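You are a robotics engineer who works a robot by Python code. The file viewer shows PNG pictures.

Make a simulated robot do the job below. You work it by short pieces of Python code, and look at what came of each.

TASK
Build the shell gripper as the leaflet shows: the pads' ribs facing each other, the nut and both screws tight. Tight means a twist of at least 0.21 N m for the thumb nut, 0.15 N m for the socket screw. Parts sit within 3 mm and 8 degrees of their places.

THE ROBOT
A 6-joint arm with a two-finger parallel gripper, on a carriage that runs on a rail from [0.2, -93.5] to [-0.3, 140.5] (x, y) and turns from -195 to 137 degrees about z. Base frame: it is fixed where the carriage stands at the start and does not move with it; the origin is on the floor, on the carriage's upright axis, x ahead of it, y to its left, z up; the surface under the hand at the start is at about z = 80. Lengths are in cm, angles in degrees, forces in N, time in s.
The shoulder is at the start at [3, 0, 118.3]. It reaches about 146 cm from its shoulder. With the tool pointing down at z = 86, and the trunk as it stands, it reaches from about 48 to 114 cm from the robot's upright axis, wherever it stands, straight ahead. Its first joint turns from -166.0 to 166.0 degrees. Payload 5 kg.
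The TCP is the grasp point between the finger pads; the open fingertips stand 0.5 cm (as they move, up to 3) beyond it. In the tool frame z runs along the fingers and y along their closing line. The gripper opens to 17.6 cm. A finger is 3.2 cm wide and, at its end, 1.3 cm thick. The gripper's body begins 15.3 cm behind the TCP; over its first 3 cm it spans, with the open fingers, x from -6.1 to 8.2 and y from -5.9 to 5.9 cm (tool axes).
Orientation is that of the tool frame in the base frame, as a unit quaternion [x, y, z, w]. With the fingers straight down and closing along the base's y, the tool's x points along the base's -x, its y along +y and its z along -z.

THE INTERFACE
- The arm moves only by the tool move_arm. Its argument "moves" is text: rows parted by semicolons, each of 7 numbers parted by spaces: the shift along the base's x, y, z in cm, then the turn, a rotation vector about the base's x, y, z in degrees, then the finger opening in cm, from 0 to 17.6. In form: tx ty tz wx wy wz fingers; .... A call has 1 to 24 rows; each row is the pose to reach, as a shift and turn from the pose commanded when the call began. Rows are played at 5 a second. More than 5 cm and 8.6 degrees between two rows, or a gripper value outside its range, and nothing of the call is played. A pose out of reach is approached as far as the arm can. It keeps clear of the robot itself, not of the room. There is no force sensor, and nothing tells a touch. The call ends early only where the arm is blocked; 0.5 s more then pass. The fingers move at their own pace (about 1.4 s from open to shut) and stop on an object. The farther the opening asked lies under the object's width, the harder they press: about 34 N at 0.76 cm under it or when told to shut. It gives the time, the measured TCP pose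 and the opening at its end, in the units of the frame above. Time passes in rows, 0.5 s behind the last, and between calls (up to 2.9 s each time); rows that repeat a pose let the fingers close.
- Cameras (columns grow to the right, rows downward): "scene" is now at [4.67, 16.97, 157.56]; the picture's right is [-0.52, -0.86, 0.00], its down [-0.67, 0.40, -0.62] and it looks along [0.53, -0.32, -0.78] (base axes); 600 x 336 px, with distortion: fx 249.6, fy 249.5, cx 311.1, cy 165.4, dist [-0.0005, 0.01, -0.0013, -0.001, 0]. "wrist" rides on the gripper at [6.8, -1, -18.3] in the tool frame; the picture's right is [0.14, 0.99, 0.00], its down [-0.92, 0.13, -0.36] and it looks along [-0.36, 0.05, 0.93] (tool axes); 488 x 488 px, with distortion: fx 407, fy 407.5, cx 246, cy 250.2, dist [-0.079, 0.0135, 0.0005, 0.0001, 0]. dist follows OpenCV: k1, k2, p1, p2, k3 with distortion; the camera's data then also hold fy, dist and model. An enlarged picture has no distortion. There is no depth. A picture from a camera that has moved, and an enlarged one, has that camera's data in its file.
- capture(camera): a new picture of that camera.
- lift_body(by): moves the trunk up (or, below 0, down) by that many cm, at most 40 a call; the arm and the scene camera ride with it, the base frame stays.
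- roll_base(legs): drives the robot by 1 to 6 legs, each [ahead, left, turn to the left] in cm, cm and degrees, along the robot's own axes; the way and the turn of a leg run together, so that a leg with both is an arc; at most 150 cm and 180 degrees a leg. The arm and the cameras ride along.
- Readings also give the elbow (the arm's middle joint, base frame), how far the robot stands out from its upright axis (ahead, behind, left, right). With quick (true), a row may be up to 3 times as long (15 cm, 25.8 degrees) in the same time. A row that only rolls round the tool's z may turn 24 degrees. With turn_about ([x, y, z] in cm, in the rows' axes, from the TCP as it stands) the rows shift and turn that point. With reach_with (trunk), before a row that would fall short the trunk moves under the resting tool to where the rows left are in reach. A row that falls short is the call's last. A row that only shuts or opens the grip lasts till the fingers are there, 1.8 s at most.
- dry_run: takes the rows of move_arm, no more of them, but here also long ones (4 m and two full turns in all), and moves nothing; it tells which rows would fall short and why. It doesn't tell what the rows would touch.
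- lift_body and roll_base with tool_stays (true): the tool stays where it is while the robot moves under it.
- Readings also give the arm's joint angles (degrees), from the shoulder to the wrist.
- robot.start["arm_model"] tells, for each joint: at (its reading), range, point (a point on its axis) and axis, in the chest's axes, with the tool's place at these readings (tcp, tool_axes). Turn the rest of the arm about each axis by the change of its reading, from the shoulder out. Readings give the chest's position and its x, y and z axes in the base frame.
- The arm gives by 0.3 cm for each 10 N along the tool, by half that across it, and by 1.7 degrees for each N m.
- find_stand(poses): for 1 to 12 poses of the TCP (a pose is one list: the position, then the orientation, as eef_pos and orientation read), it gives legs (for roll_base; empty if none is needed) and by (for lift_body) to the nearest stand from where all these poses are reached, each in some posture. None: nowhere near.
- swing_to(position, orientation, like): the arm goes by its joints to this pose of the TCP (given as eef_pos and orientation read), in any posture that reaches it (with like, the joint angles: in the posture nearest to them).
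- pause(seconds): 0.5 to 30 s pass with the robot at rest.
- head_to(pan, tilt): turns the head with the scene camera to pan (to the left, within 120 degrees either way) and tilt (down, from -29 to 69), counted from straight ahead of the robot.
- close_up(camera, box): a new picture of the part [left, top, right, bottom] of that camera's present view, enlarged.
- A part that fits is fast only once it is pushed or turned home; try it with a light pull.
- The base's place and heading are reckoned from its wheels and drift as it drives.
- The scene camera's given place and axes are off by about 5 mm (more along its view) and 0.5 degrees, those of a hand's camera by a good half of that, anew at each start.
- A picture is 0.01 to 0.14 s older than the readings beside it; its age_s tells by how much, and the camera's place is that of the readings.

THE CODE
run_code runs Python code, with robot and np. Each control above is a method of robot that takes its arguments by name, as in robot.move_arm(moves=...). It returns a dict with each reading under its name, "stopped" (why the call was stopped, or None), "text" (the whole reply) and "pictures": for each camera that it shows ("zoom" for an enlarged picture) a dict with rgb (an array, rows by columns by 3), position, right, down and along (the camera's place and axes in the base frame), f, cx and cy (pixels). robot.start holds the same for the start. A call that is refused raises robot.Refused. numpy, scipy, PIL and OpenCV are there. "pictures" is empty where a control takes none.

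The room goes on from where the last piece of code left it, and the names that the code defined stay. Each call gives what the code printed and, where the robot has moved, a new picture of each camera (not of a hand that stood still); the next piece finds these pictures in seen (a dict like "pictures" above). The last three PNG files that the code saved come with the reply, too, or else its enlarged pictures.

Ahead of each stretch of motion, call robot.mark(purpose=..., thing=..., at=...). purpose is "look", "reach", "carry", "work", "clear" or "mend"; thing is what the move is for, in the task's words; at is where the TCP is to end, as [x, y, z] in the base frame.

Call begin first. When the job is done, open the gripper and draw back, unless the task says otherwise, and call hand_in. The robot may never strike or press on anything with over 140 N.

Request:
begin()

```text
The code runs in /workdir/runs/start0.
time: 0.0
eef_pos: [76.57, -36.86, 113.04]
orientation: [0.0, 1.0, 0.0, 0.0]
finger_gap: 17.62
joint angles: [26.6, 35.0, 0.0, 89.1, 0.0, 55.9, -26.6]
elbow: [39.51, -18.31, 169.45]
trunk travel left (down, up): [-15.0, 20.0]
robot x, y, heading: [-0.06, 0.07, -0.2]
stands out: [83.6, 24.7, 163.5, 116.5]
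chest position: [-0.1, -0.06, 118.21]
chest axes: [[1.0, 0.0, 0.0], [0.0, 1.0, 0.0], [0.0, 0.0, 1.0]]
head pan, tilt: [-31.2, 51.4]
at 0 s; pictures: scene, wrist
```

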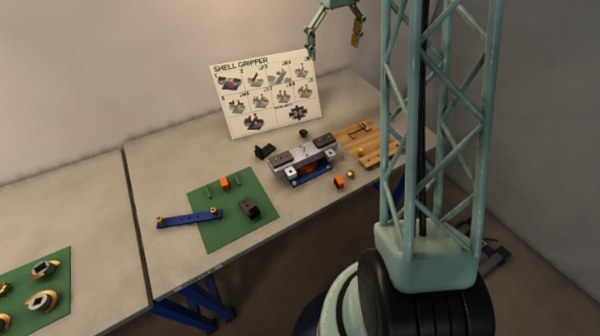

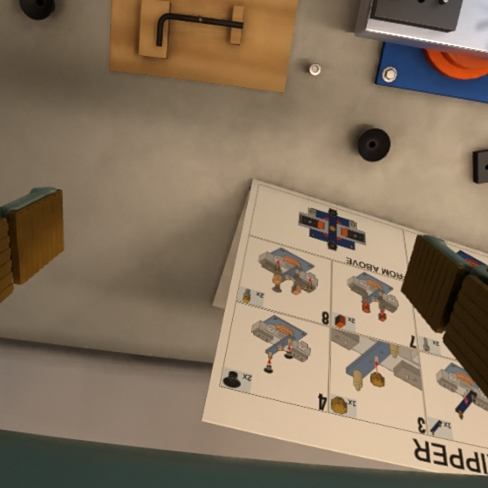

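```python
import numpy as np, json
from PIL import Image
print({k:(v if k not in('pictures','text') else None) for k,v in robot.start.items()})
def cu(cam,box,name):
    r=robot.close_up(camera=cam,box=box)
    p=r['pictures']['zoom']
    Image.fromarray(p['rgb']).save(name)
    print(p['rgb'].shape, {k:v for k,v in p.items() if k!='rgb'})
    return p
a=cu('scene',[205,45,325,145],'a.png')
b=cu('scene',[240,110,410,205],'b.png')
c=cu('scene',[145,160,285,260],'c.png')
```

```text
{'stopped': None, 'text': None, 'time': 0.0, 'eef_pos': [76.57, -36.86, 113.04], 'orientation': [0.0, 1.0, 0.0, 0.0], 'finger_gap': 17.62, 'joint angles': [26.6, 35.0, 0.0, 89.1, 0.0, 55.9, -26.6], 'elbow': [39.51, -18.31, 169.45], 'trunk travel left (down, up)': [-15.0, 20.0], 'robot x, y, heading': [-0.06, 0.07, -0.2], 'stands out': [83.6, 24.7, 163.5, 116.5], 'chest position': [-0.1, -0.06, 118.21], 'chest axes': [[1.0, 0.0, 0.0], [0.0, 1.0, 0.0], [0.0, 0.0, 1.0]], 'head pan, tilt': [-31.2, 51.4], 'pictures': None, 'arm_model': {'at': [26.56, 34.96, 0.0, 89.13, 0.0, 55.9, -26.56], 'range': [[-164.0, 164.0], [-84.0, 118.0], [0.0, 0.0], [2.0, 147.0], [-164.0, 164.0], [-115.0, 115.0], [-172.0, 172.0]], 'point': [[3.0, 0.0, -17.8], [3.0, 0.0, 0.0], [12.99, -4.99, 15.97], [39.6, -18.29, 50.66], [53.0, -25.0, 45.94], [76.7, -36.84, 28.01], [76.7, -36.84, 21.01]], 'axis': [[0.0, 0.0, -1.0], [0.4472, 0.8945, 0.0], [0.0, 0.0, 0.0], [0.4472, 0.8945, 0.0], [0.7407, -0.3703, -0.5606], [0.4471, 0.8945, -0.0001], [0.0, -0.0001, -1.0]], 'slides': [False, False, False, False, False, False, False], 'tcp': [76.69, -36.84, -5.29], 'tool_axes': [[-1.0, 0.0, 0.0], [0.0, 1.0, -0.0001], [0.0, -0.0001, -1.0]]}}
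(332, 600, 3) {'position': array([  4.67,  16.97, 157.56]), 'right': array([-0.5173, -0.8558,  0.    ]), 'down': array([-0.6685,  0.4041, -0.6243]), 'along': array([ 0.5343, -0.323 , -0.7812]), 'f': 829.5, 'cx': 452.9, 'cy': 399.4, 'age_s': 0.041}
(332, 600, 3) {'position': array([  4.67,  16.97, 157.56]), 'right': array([-0.5173, -0.8558,  0.    ]), 'down': array([-0.6685,  0.4041, -0.6243]), 'along': array([ 0.5343, -0.323 , -0.7812]), 'f': 871.2, 'cx': 251.1, 'cy': 193.3, 'age_s': 0.041}
(332, 600, 3) {'position': array([  4.67,  16.97, 157.56]), 'right': array([-0.5173, -0.8558,  0.    ]), 'down': array([-0.6685,  0.4041, -0.6243]), 'along': array([ 0.5343, -0.323 , -0.7812]), 'f': 826.8, 'cx': 617.4, 'cy': 17.9, 'age_s': 0.041}
at 0 s; pictures: a.png, b.png, c.png
```

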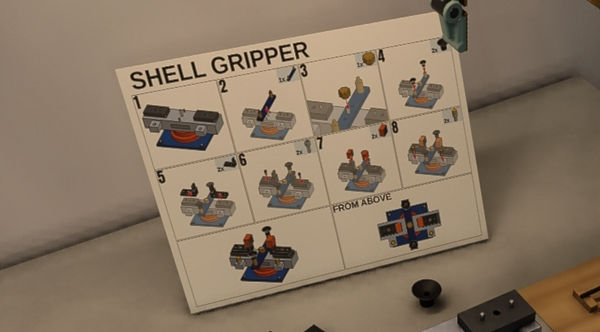

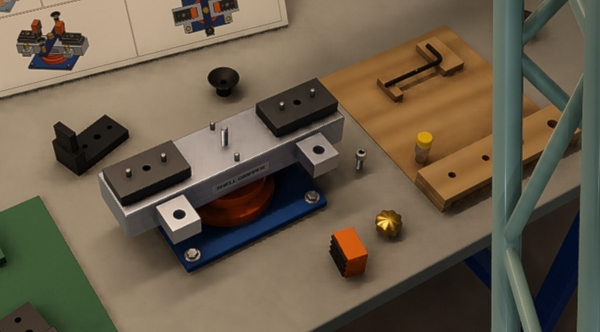

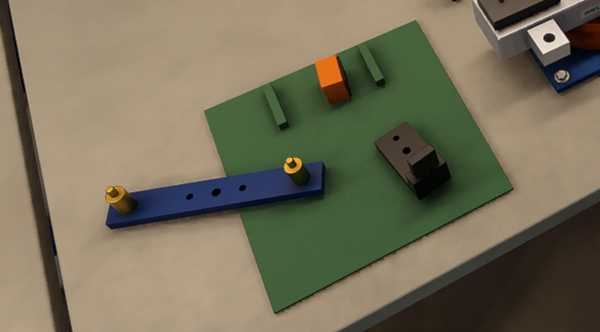

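```python
def cu(cam,box,name=None,pr=False):
    r=robot.close_up(camera=cam,box=box)
    p=r['pictures']['zoom']
    if name: Image.fromarray(p['rgb']).save(name)
    if pr: print(p['rgb'].shape, {k:v for k,v in p.items() if k!='rgb'})
    return p
def up(p,name,s=2,rot=False):
    im=Image.fromarray(p['rgb'])
    if rot: im=im.rotate(180)
    im.resize((im.width*s,im.height*s),Image.LANCZOS).save(name)
up(cu('scene',[212,60,272,100],pr=True),'a.png')
up(cu('scene',[262,52,322,92],pr=True),'b.png')
up(cu('scene',[218,82,318,138],pr=True),'c.png')
```

```text
(332, 600, 3) {'position': array([  4.67,  16.97, 157.56]), 'right': array([-0.5173, -0.8558,  0.    ]), 'down': array([-0.6685,  0.4041, -0.6243]), 'along': array([ 0.5343, -0.323 , -0.7812]), 'f': 2070.4, 'cx': 871.9, 'cy': 872.7, 'age_s': 0.041}
(332, 600, 3) {'position': array([  4.67,  16.97, 157.56]), 'right': array([-0.5173, -0.8558,  0.    ]), 'down': array([-0.6685,  0.4041, -0.6243]), 'along': array([ 0.5343, -0.323 , -0.7812]), 'f': 2074.7, 'cx': 458.0, 'cy': 940.9, 'age_s': 0.041}
(332, 600, 3) {'position': array([  4.67,  16.97, 157.56]), 'right': array([-0.5173, -0.8558,  0.    ]), 'down': array([-0.6685,  0.4041, -0.6243]), 'along': array([ 0.5343, -0.323 , -0.7812]), 'f': 1479.7, 'cx': 554.9, 'cy': 493.9, 'age_s': 0.041}
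at 0 s; pictures: a.png, b.png, c.png
```

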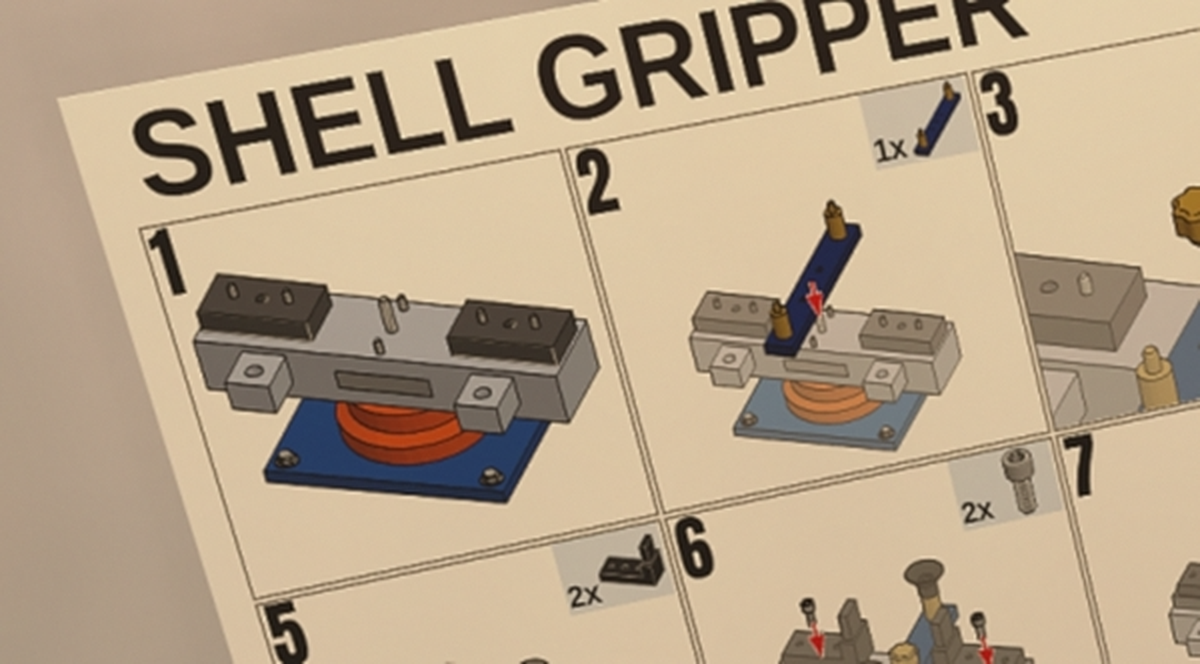

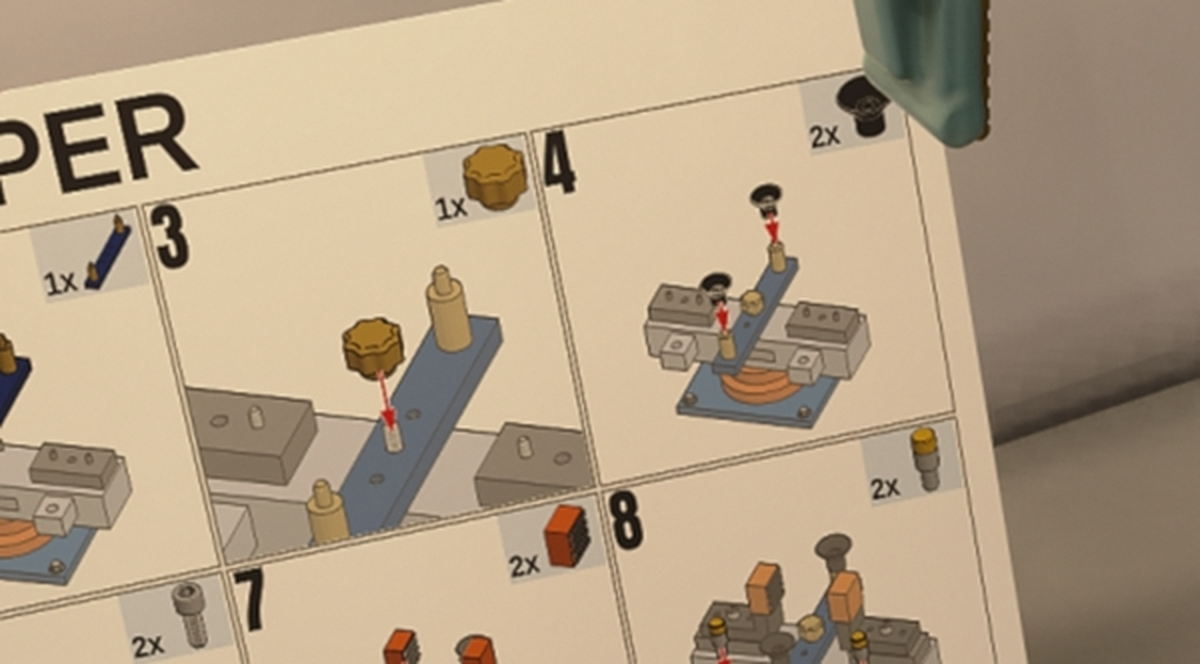

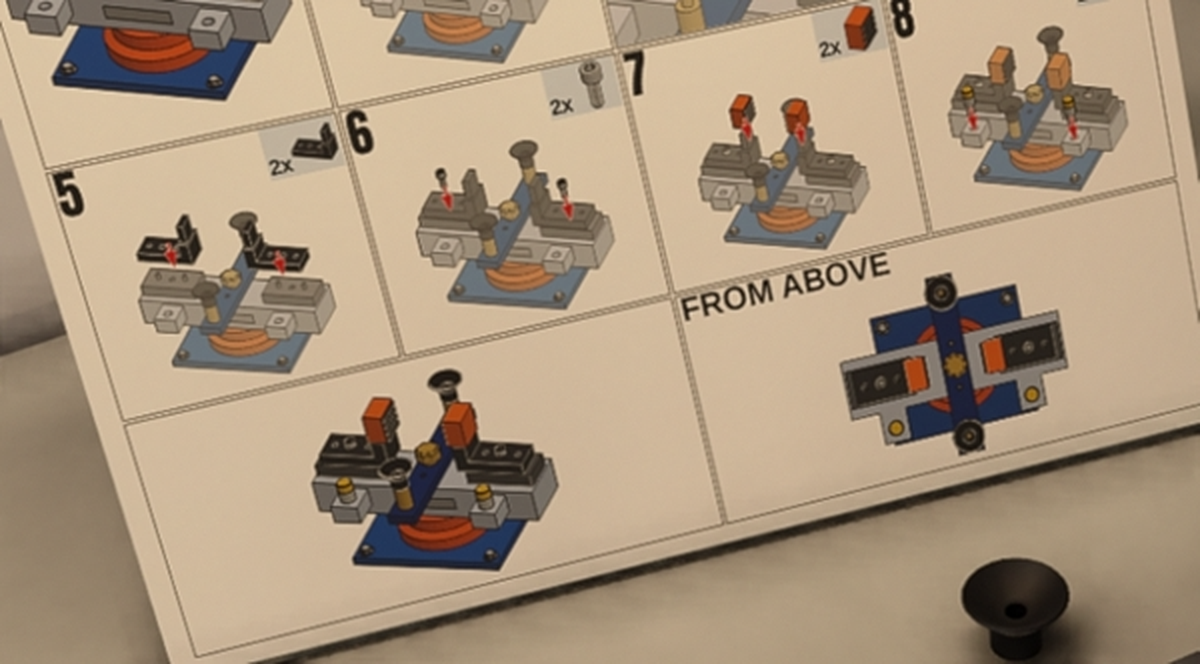

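```python
up(cu('wrist',[215,305,345,435],pr=True),'a.png',rot=True)
up(cu('wrist',[320,320,440,440],pr=True),'b.png',rot=True)
up(cu('wrist',[408,350,488,450],pr=True),'c.png',rot=True)
```

```text
(488, 488, 3) {'position': array([ 69.99, -37.83, 131.19]), 'right': array([-0.1367,  0.9906, -0.0017]), 'down': array([0.9234, 0.128 , 0.3619]), 'along': array([ 0.3587,  0.0479, -0.9322]), 'f': 1488.0, 'cx': 116.8, 'cy': -200.7, 'age_s': 0.024}
(488, 488, 3) {'position': array([ 69.99, -37.83, 131.19]), 'right': array([-0.1367,  0.9906, -0.0017]), 'down': array([0.9234, 0.128 , 0.3619]), 'along': array([ 0.3587,  0.0479, -0.9322]), 'f': 1570.8, 'cx': -287.2, 'cy': -269.9, 'age_s': 0.024}
(488, 488, 3) {'position': array([ 69.99, -37.83, 131.19]), 'right': array([-0.1367,  0.9906, -0.0017]), 'down': array([0.9234, 0.128 , 0.3619]), 'along': array([ 0.3587,  0.0479, -0.9322]), 'f': 1848.5, 'cx': -705.8, 'cy': -460.6, 'age_s': 0.024}
at 0 s; pictures: a.png, b.png, c.png
```

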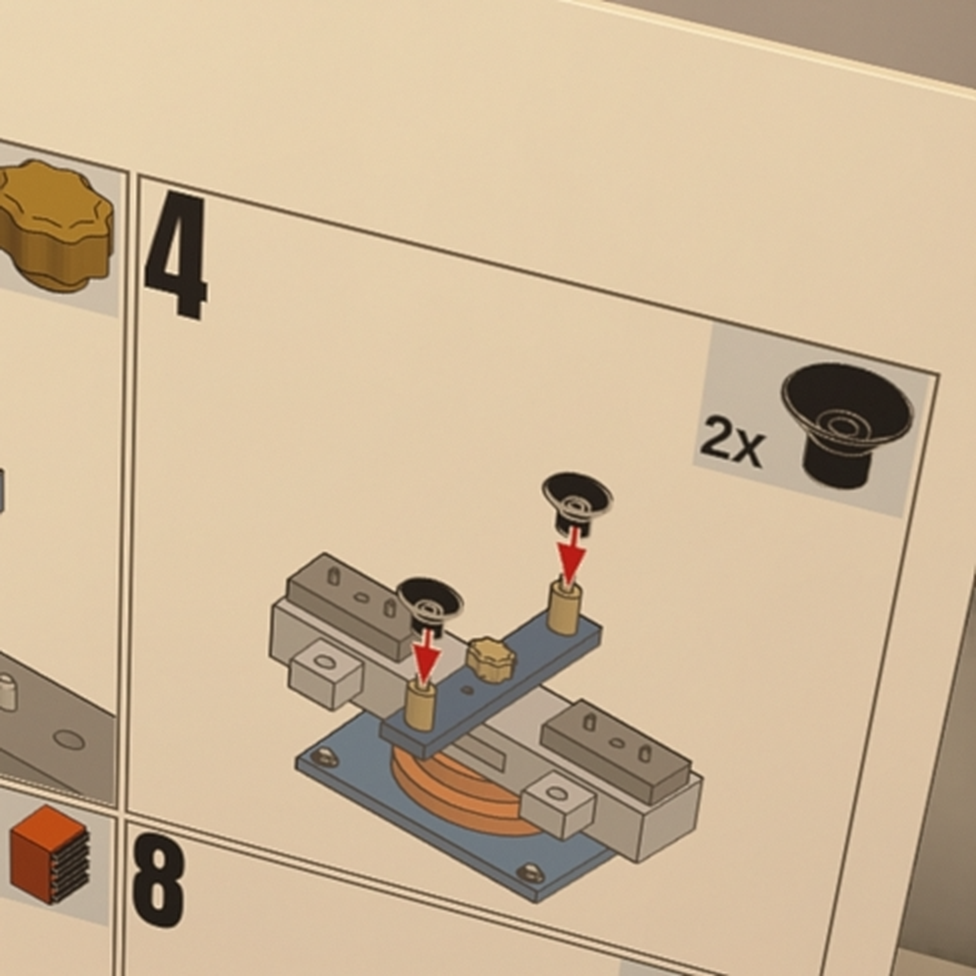

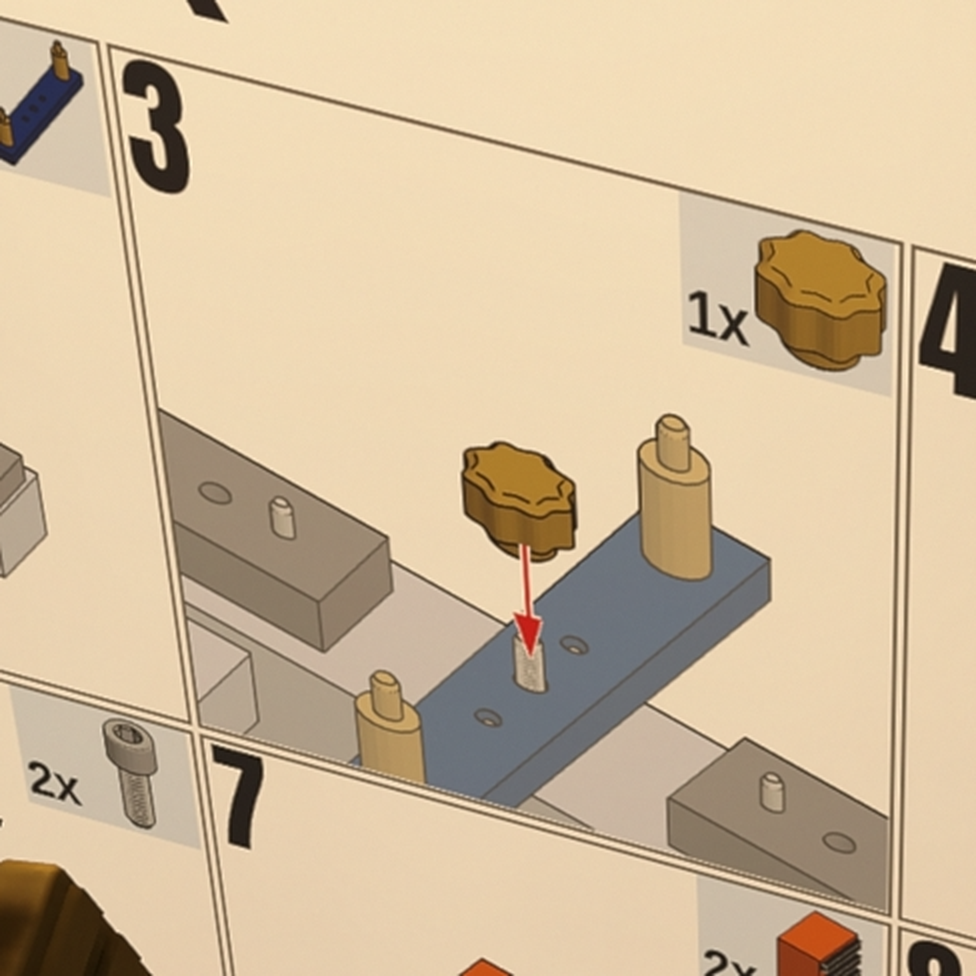

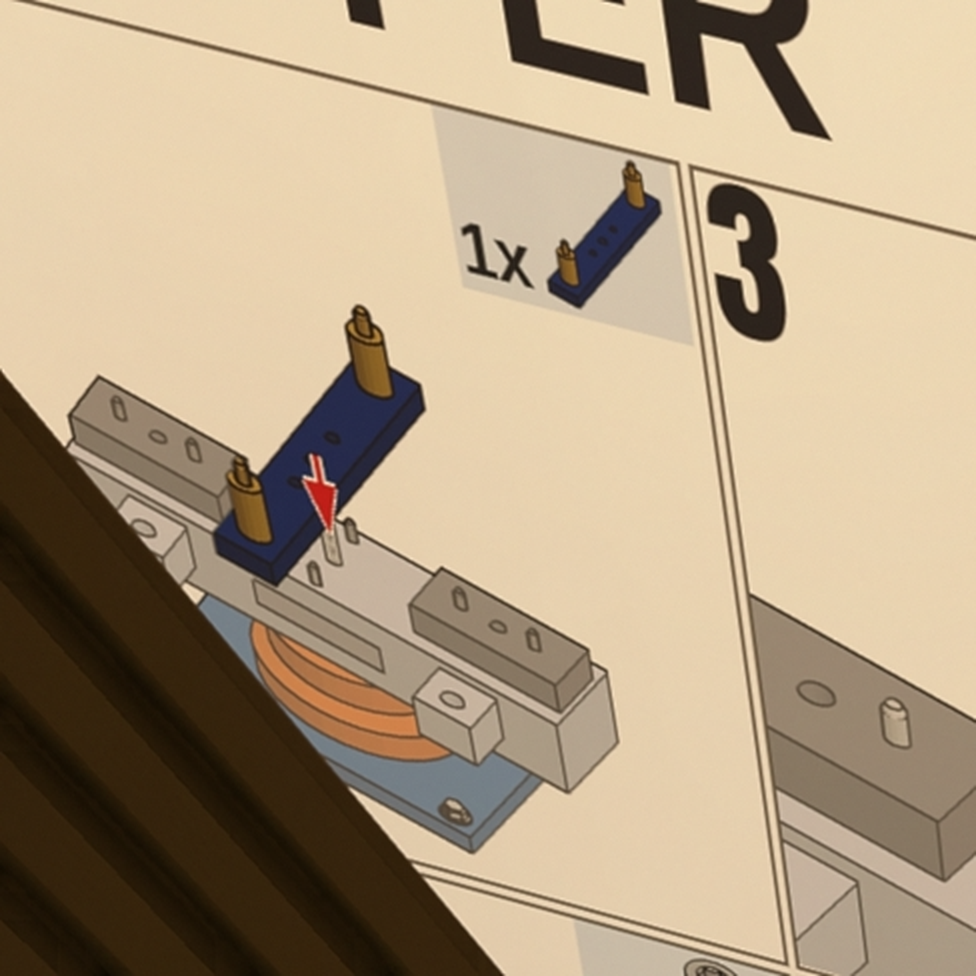

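```python
up(cu('wrist',[230,230,335,335],pr=True),'a.png',rot=True)
up(cu('wrist',[325,250,425,350],pr=True),'b.png',rot=True)
up(cu('wrist',[285,185,385,285],pr=True),'c.png',rot=True)
```

```text
(488, 488, 3) {'position': array([ 69.99, -37.83, 131.19]), 'right': array([-0.1367,  0.9906, -0.0017]), 'down': array([0.9234, 0.128 , 0.3619]), 'along': array([ 0.3587,  0.0479, -0.9322]), 'f': 1879.2, 'cx': 74.2, 'cy': 93.6, 'age_s': 0.024}
(488, 488, 3) {'position': array([ 69.99, -37.83, 131.19]), 'right': array([-0.1367,  0.9906, -0.0017]), 'down': array([0.9234, 0.128 , 0.3619]), 'along': array([ 0.3587,  0.0479, -0.9322]), 'f': 1922.4, 'cx': -374.3, 'cy': 4.5, 'age_s': 0.024}
(488, 488, 3) {'position': array([ 69.99, -37.83, 131.19]), 'right': array([-0.1367,  0.9906, -0.0017]), 'down': array([0.9234, 0.128 , 0.3619]), 'along': array([ 0.3587,  0.0479, -0.9322]), 'f': 1955.7, 'cx': -187.7, 'cy': 317.8, 'age_s': 0.024}
at 0 s; pictures: a.png, b.png, c.png
```

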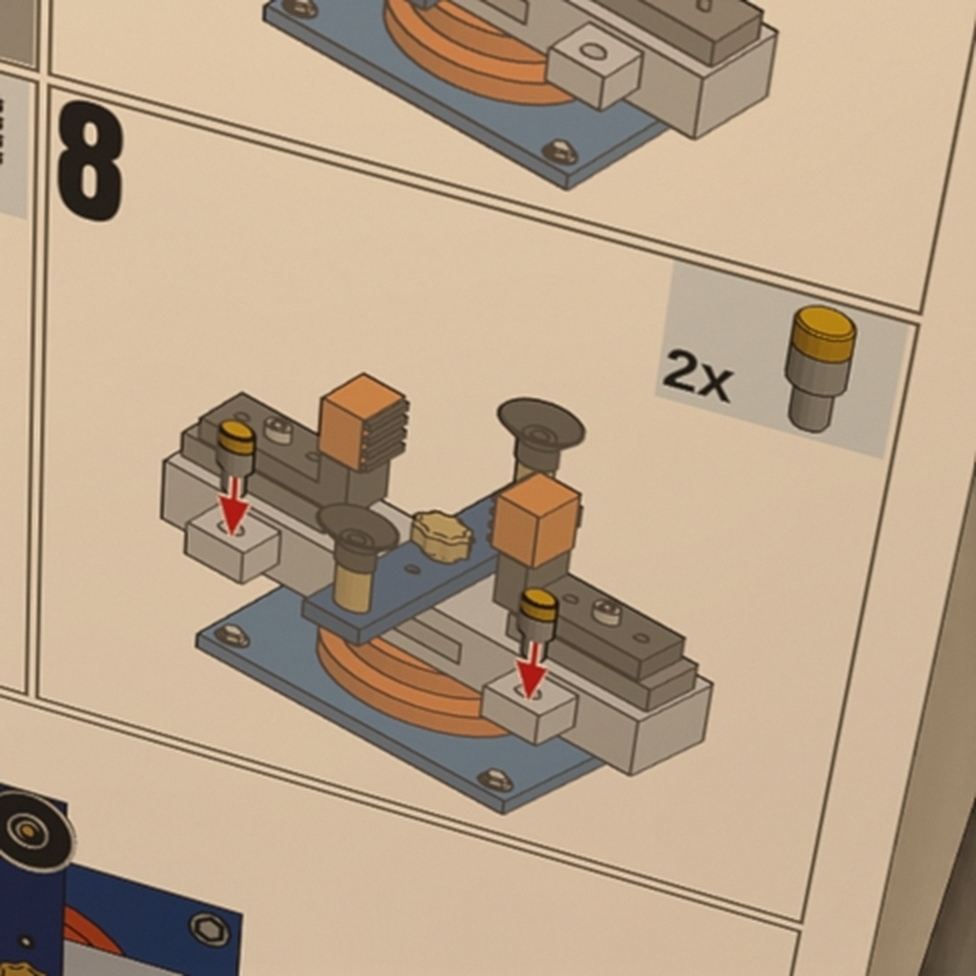

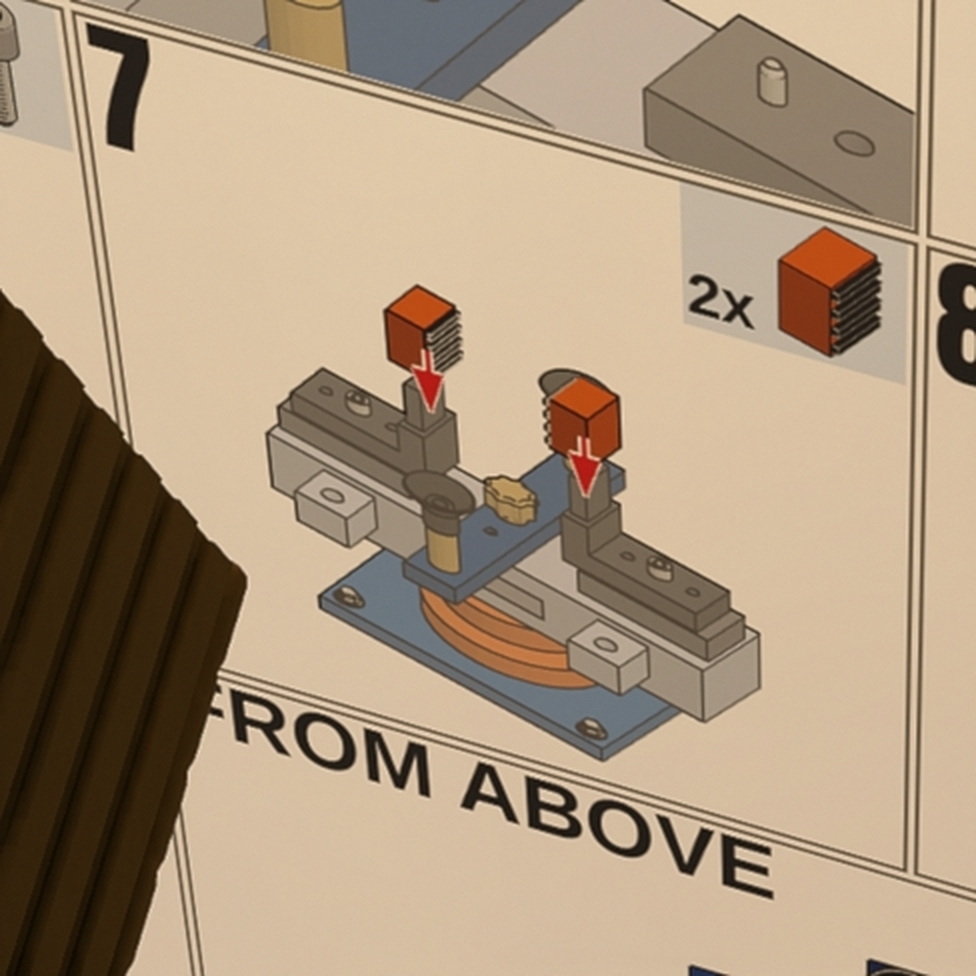

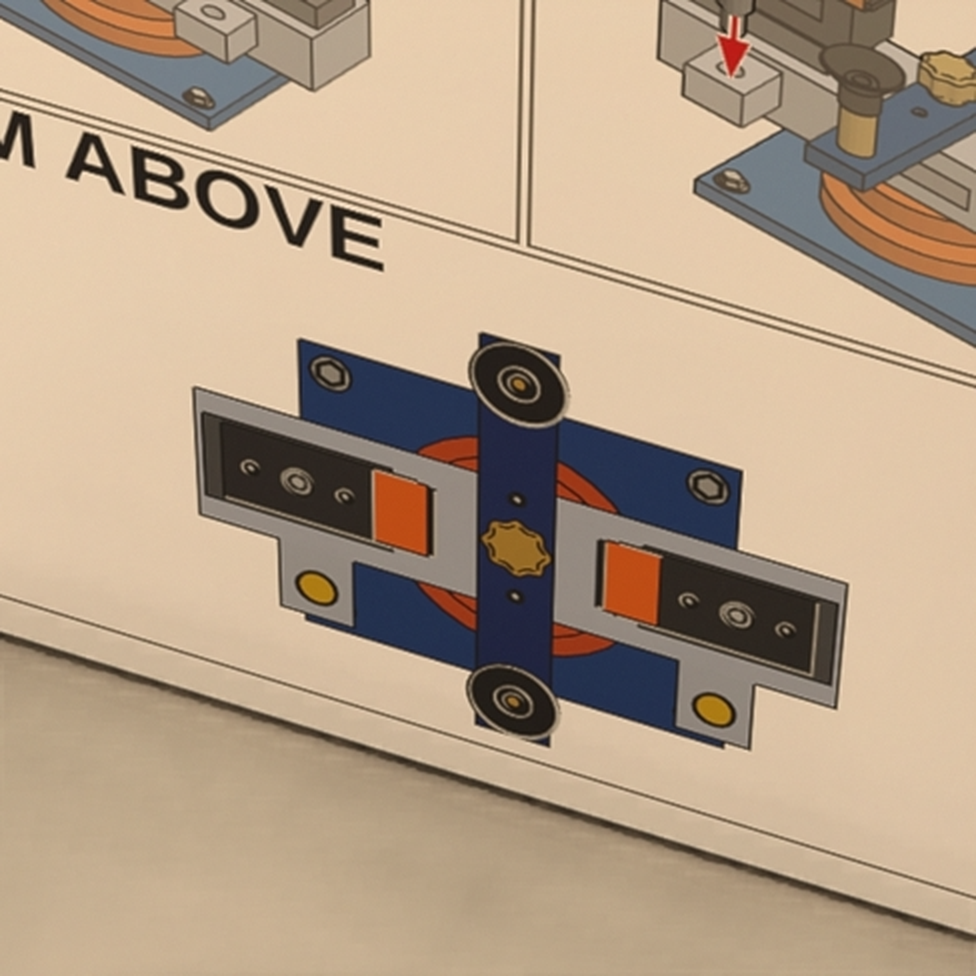

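```python
up(cu('scene',[255,125,355,181],pr=True),'a.png')
up(cu('scene',[322,112,422,168],pr=True),'b.png')
up(cu('scene',[315,145,415,201],pr=True),'c.png')
```

```text
(332, 600, 3) {'position': array([  4.67,  16.97, 157.56]), 'right': array([-0.5173, -0.8558,  0.    ]), 'down': array([-0.6685,  0.4041, -0.6243]), 'along': array([ 0.5343, -0.323 , -0.7812]), 'f': 1477.6, 'cx': 335.7, 'cy': 239.2, 'age_s': 0.041}
(332, 600, 3) {'position': array([  4.67,  16.97, 157.56]), 'right': array([-0.5173, -0.8558,  0.    ]), 'down': array([-0.6685,  0.4041, -0.6243]), 'along': array([ 0.5343, -0.323 , -0.7812]), 'f': 1479.7, 'cx': -61.5, 'cy': 316.2, 'age_s': 0.041}
(332, 600, 3) {'position': array([  4.67,  16.97, 157.56]), 'right': array([-0.5173, -0.8558,  0.    ]), 'down': array([-0.6685,  0.4041, -0.6243]), 'along': array([ 0.5343, -0.323 , -0.7812]), 'f': 1475.4, 'cx': -19.1, 'cy': 120.6, 'age_s': 0.041}
at 0 s; pictures: a.png, b.png, c.png
```

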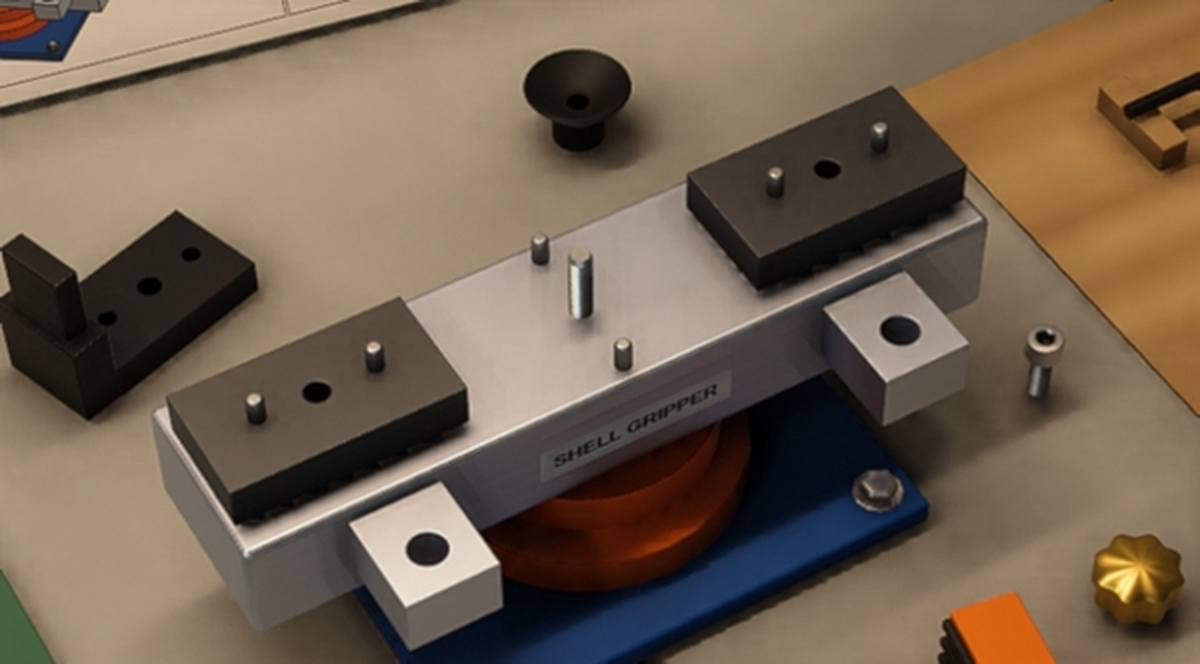

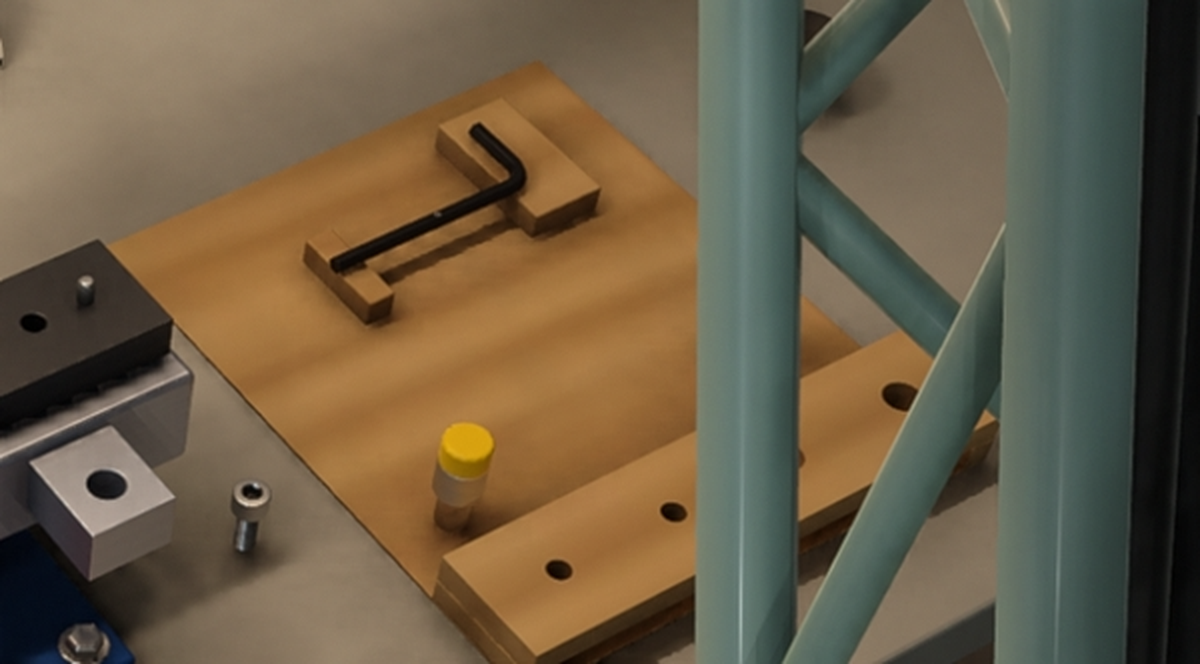

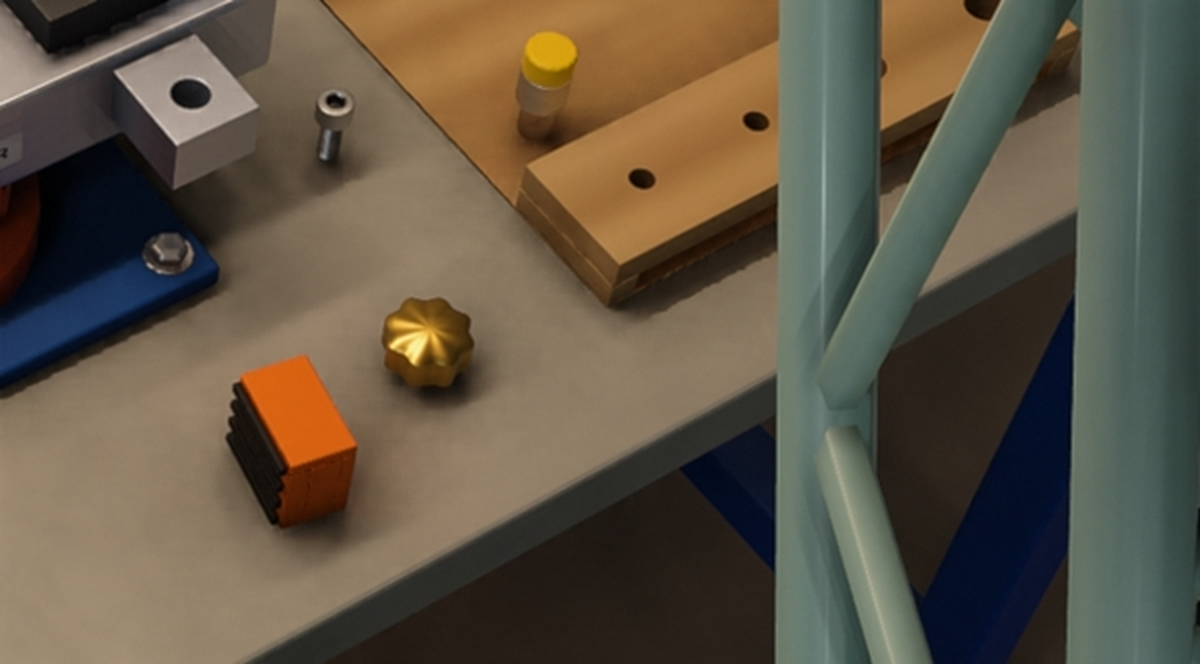

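```python
up(cu('wrist',[110,0,270,160],pr=True),'a.png',rot=True)
up(cu('wrist',[290,0,488,198],pr=True),'b.png',rot=True)
up(cu('scene',[0,168,300,336],pr=True),'c.png')
```

```text
(488, 488, 3) {'position': array([ 69.99, -37.83, 131.19]), 'right': array([-0.1367,  0.9906, -0.0017]), 'down': array([0.9234, 0.128 , 0.3619]), 'along': array([ 0.3587,  0.0479, -0.9322]), 'f': 1171.0, 'cx': 411.9, 'cy': 748.2, 'age_s': 0.024}
(488, 488, 3) {'position': array([ 69.99, -37.83, 131.19]), 'right': array([-0.1367,  0.9906, -0.0017]), 'down': array([0.9234, 0.128 , 0.3619]), 'along': array([ 0.3587,  0.0479, -0.9322]), 'f': 933.4, 'cx': -100.7, 'cy': 607.7, 'age_s': 0.024}
(332, 600, 3) {'position': array([  4.67,  16.97, 157.56]), 'right': array([-0.5173, -0.8558,  0.    ]), 'down': array([-0.6685,  0.4041, -0.6243]), 'along': array([ 0.5343, -0.323 , -0.7812]), 'f': 492.8, 'cx': 610.4, 'cy': -5.3, 'age_s': 0.041}
at 0 s; pictures: a.png, b.png, c.png
```

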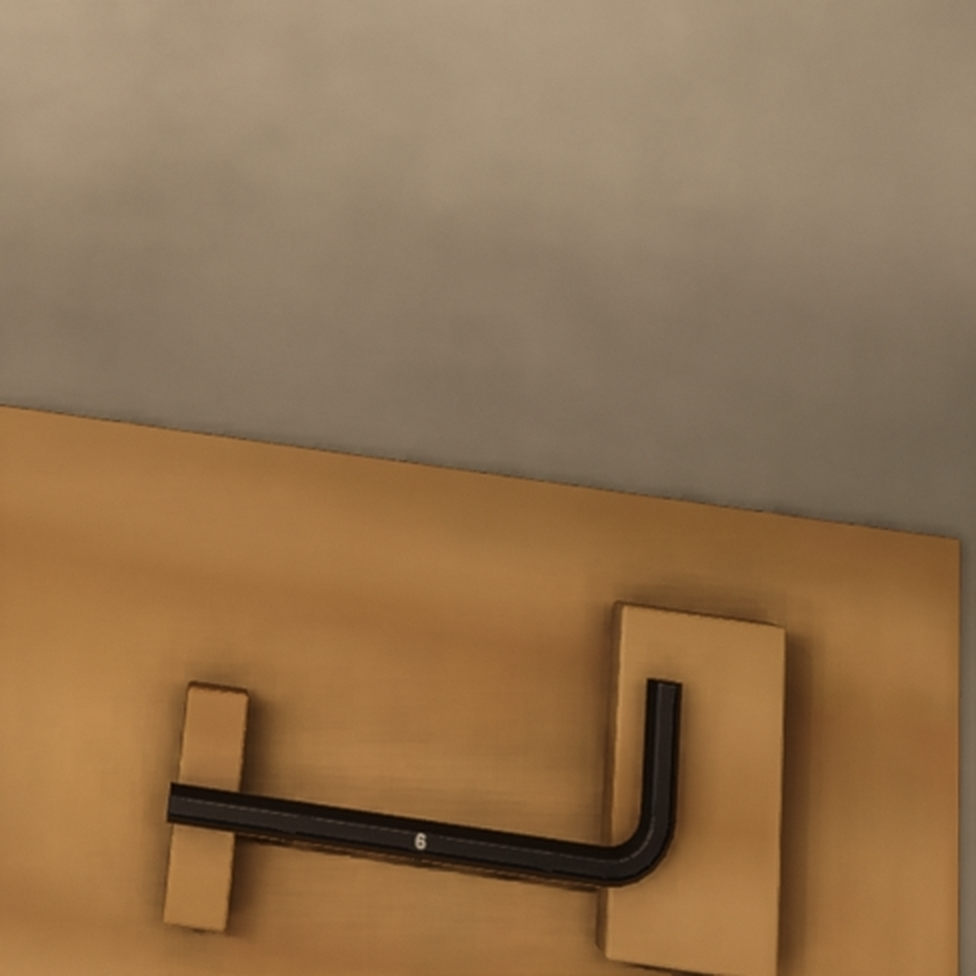

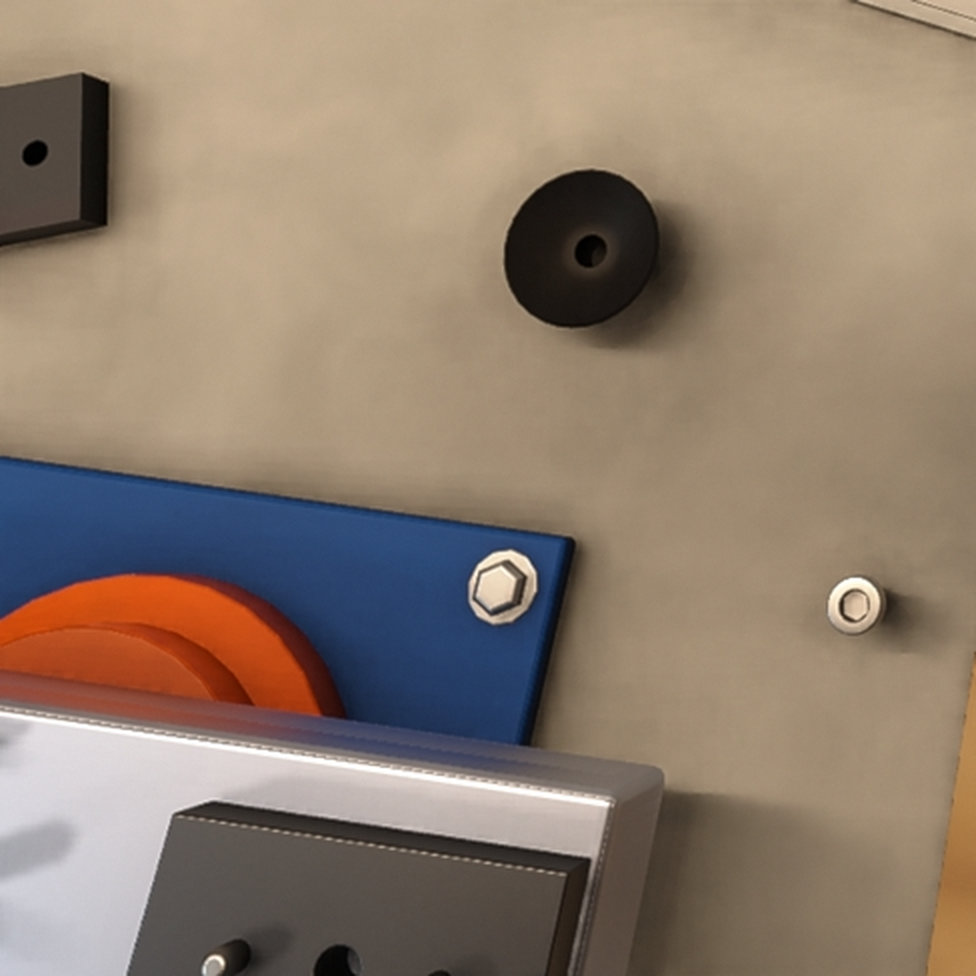

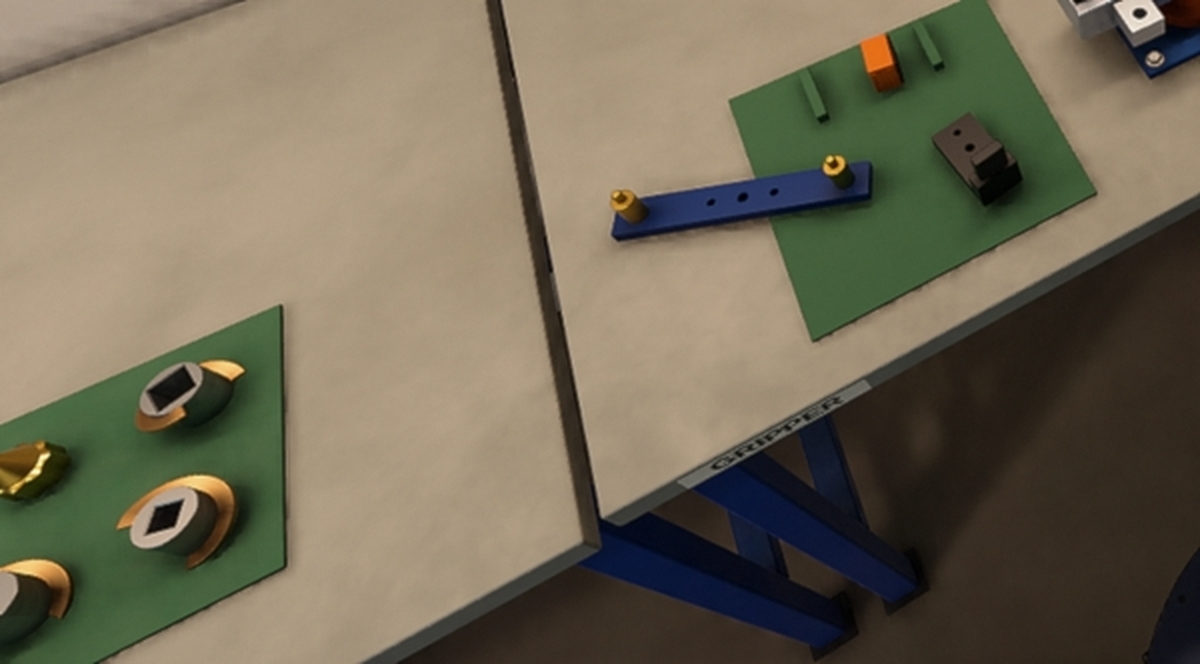

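```python
import cv2, pickle, time
from scipy.spatial.transform import Rotation as Rot
from scipy.optimize import least_squares
np.set_printoptions(precision=3,suppress=True,linewidth=160)
print({k:v for k,v in robot.start['pictures']['wrist'].items() if k!='rgb'})
print({k:v for k,v in robot.start['pictures']['scene'].items() if k!='rgb'})
def Rc(p): 
    M=np.array([p['right'],p['down'],p['along']],float).T
    u,s,vt=np.linalg.svd(M); return u@vt
def ray(p,u,v):
    if p.get('dist') is not None:
        K=np.array([[p['f'],0,p['cx']],[0,p.get('fy',p['f']),p['cy']],[0,0,1]])
        x,y=cv2.undistortPoints(np.array([[[u,v]]],float),K,np.array(p['dist'],float))[0,0]
    else: x,y=(u-p['cx'])/p['f'],(v-p['cy'])/p.get('fy',p['f'])
    d=Rc(p)@np.array([x,y,1.]); return np.array(p['position'],float),d/np.linalg.norm(d)
def onz(p,u,v,z):
    o,d=ray(p,u,v); return o+d*(z-o[2])/d[2]
def proj(p,X):
    X=np.atleast_2d(X); c=(X-np.array(p['position']))@Rc(p)
    if p.get('dist') is not None:
        K=np.array([[p['f'],0,p['cx']],[0,p.get('fy',p['f']),p['cy']],[0,0,1]])
        return cv2.projectPoints(c,np.zeros(3),np.zeros(3),K,np.array(p['dist'],float))[0][:,0]
    return np.c_[p['cx']+p['f']*c[:,0]/c[:,2],p['cy']+p.get('fy',p['f'])*c[:,1]/c[:,2]]
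def tri(rays):
    A=np.zeros((3,3));b=np.zeros(3)
    for o,d in rays:
        M=np.eye(3)-np.outer(d,d);A+=M;b+=M@o
    X=np.linalg.solve(A,b)
    return X,[round(float(np.linalg.norm(np.cross(X-o,d))),3) for o,d in rays]
s1=cu('scene',[255,125,355,181]); s2=cu('scene',[322,112,422,168]); s3=cu('scene',[315,145,415,201])
w1=cu('wrist',[110,0,270,160]); w2=cu('wrist',[290,0,488,198])
def h(u,v): return ((u+.5)/2-.5,(v+.5)/2-.5)
def hr(u,v): return h(975-u,975-v)
print('board corner',tri([ray(s2,*h(540,61)),ray(w1,*hr(960,540))]))
print('cup rim',tri([ray(s1,*h(578,87)),ray(w2,*hr(581,248))]))
print('key tip',tri([ray(s2,*h(336,264)),ray(w1,*hr(170,802))]))
print('pin',tri([ray(s1,*h(776,172)),ray(w2,*hr(213,964))]))
print('screw w',onz(w2,*hr(855,605),83))
print('screw s',onz(s1,*h(1046,338),83))
S=robot.start['pictures']['scene'];W=robot.start['pictures']['wrist']
for n,(u,v,z) in dict(bar=(189,218,81),jawA=(249,207,81),jawB=(266,151,81),padA=(224,180,83),padB=(340,179,83),nut=(351,174,82),plug=(361,151,84),stud=(303,148,90)).items(): print(n,onz(S,u,v,z))
print('cup2',onz(W,37,2,82))
```

```text
{'position': array([ 69.99, -37.83, 131.19]), 'right': array([-0.137,  0.991, -0.002]), 'down': array([0.923, 0.128, 0.362]), 'along': array([ 0.359,  0.048, -0.932]), 'f': 407.0, 'cx': 246.0, 'cy': 250.2, 'fy': 407.5, 'dist': array([-0.079,  0.013,  0.001,  0.   ,  0.   ]), 'model': 'radial', 'age_s': 0.024}
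{'position': array([  4.67,  16.97, 157.56]), 'right': array([-0.517, -0.856,  0.   ]), 'down': array([-0.668,  0.404, -0.624]), 'along': array([ 0.534, -0.323, -0.781]), 'f': 249.6, 'cx': 311.1, 'cy': 165.4, 'fy': 249.5, 'dist': array([-0.001,  0.01 , -0.001, -0.001,  0.   ]), 'model': 'radial', 'age_s': 0.041}
board corner (array([ 69.686, -54.153,  78.928]), [0.554, 0.554])
cup rim (array([ 73.91 , -21.425,  81.399]), [0.53, 0.53])
key tip (array([ 63.134, -38.831,  80.669]), [0.566, 0.566])
pin (array([ 59.459, -20.619,  90.04 ]), [0.521, 0.521])
screw w [ 66.334 -30.79   83.   ]
screw s [ 54.351 -27.74   83.   ]
bar [58.839 32.084 81.   ]
jawA [52.353 13.275 81.   ]
jawB [73.118 -2.73  81.   ]
padA [66.251 16.885 83.   ]
padB [ 44.719 -19.62   83.   ]
nut [ 45.002 -25.003  82.   ]
plug [ 51.005 -34.111  84.   ]
stud [ 59.41  -12.649  90.   ]
cup2 [ 63.244 -61.911  82.   ]
at 0 s; pictures: 022_zoom.png, 023_zoom.png, 024_zoom.png
```

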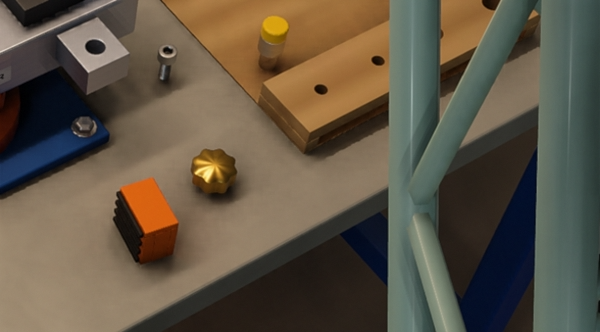

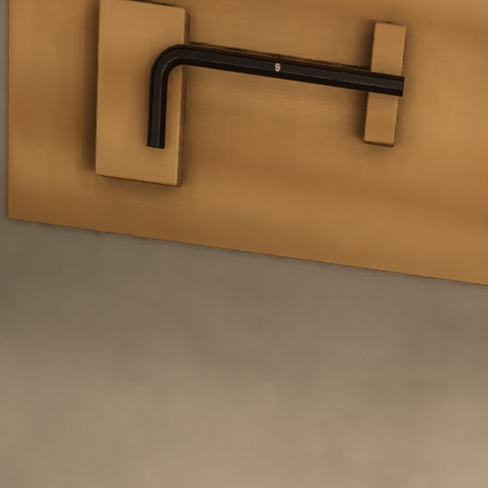

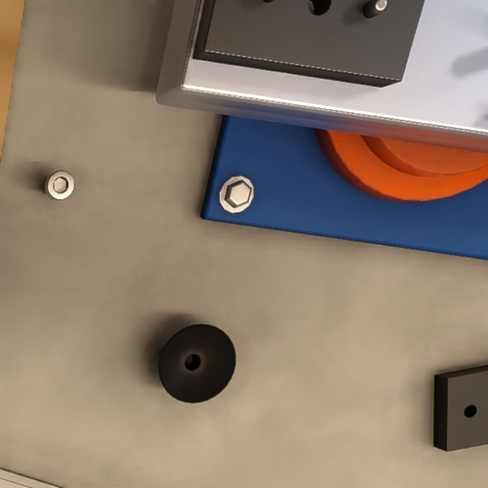

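```python
up(cu('scene',[280,0,400,67],pr=True),'a.png')
up(cu('wrist',[0,160,150,310],pr=True),'b.png')
up(cu('wrist',[338,220,488,370],pr=True),'c.png')
P0=np.array([76.57,-36.86,113.04])
for t in [(44.7,-19.6,82),(45,-25,82),(52,13,82),(59,32,82),(59.4,-12.6,100),(63,-62,82),(45,-20,100)]:
    d=np.array(t)-P0
    r=robot.dry_run(moves="%f %f %f 0 0 0 5"%tuple(d)); print(t,r['text'])
```

```text
(332, 600, 3) {'position': array([  4.67,  16.97, 157.56]), 'right': array([-0.517, -0.856,  0.   ]), 'down': array([-0.668,  0.404, -0.624]), 'along': array([ 0.534, -0.323, -0.781]), 'f': 1243.8, 'cx': 155.7, 'cy': 821.3, 'age_s': 0.041}
(488, 488, 3) {'position': array([ 69.99, -37.83, 131.19]), 'right': array([-0.137,  0.991, -0.002]), 'down': array([0.923, 0.128, 0.362]), 'along': array([ 0.359,  0.048, -0.932]), 'f': 1257.7, 'cx': 786.0, 'cy': 292.9, 'age_s': 0.024}
(488, 488, 3) {'position': array([ 69.99, -37.83, 131.19]), 'right': array([-0.137,  0.991, -0.002]), 'down': array([0.923, 0.128, 0.362]), 'along': array([ 0.359,  0.048, -0.932]), 'f': 1257.0, 'cx': -285.5, 'cy': 101.0, 'age_s': 0.024}
(44.7, -19.6, 82) every row is in reach
(45, -25, 82) every row is in reach
(52, 13, 82) every row is in reach
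(59, 32, 82) every row is in reach
(59.4, -12.6, 100) every row is in reach
(63, -62, 82) every row is in reach
(45, -20, 100) every row is in reach
at 0 s; pictures: scene, wrist, a.png, b.png, c.png
```

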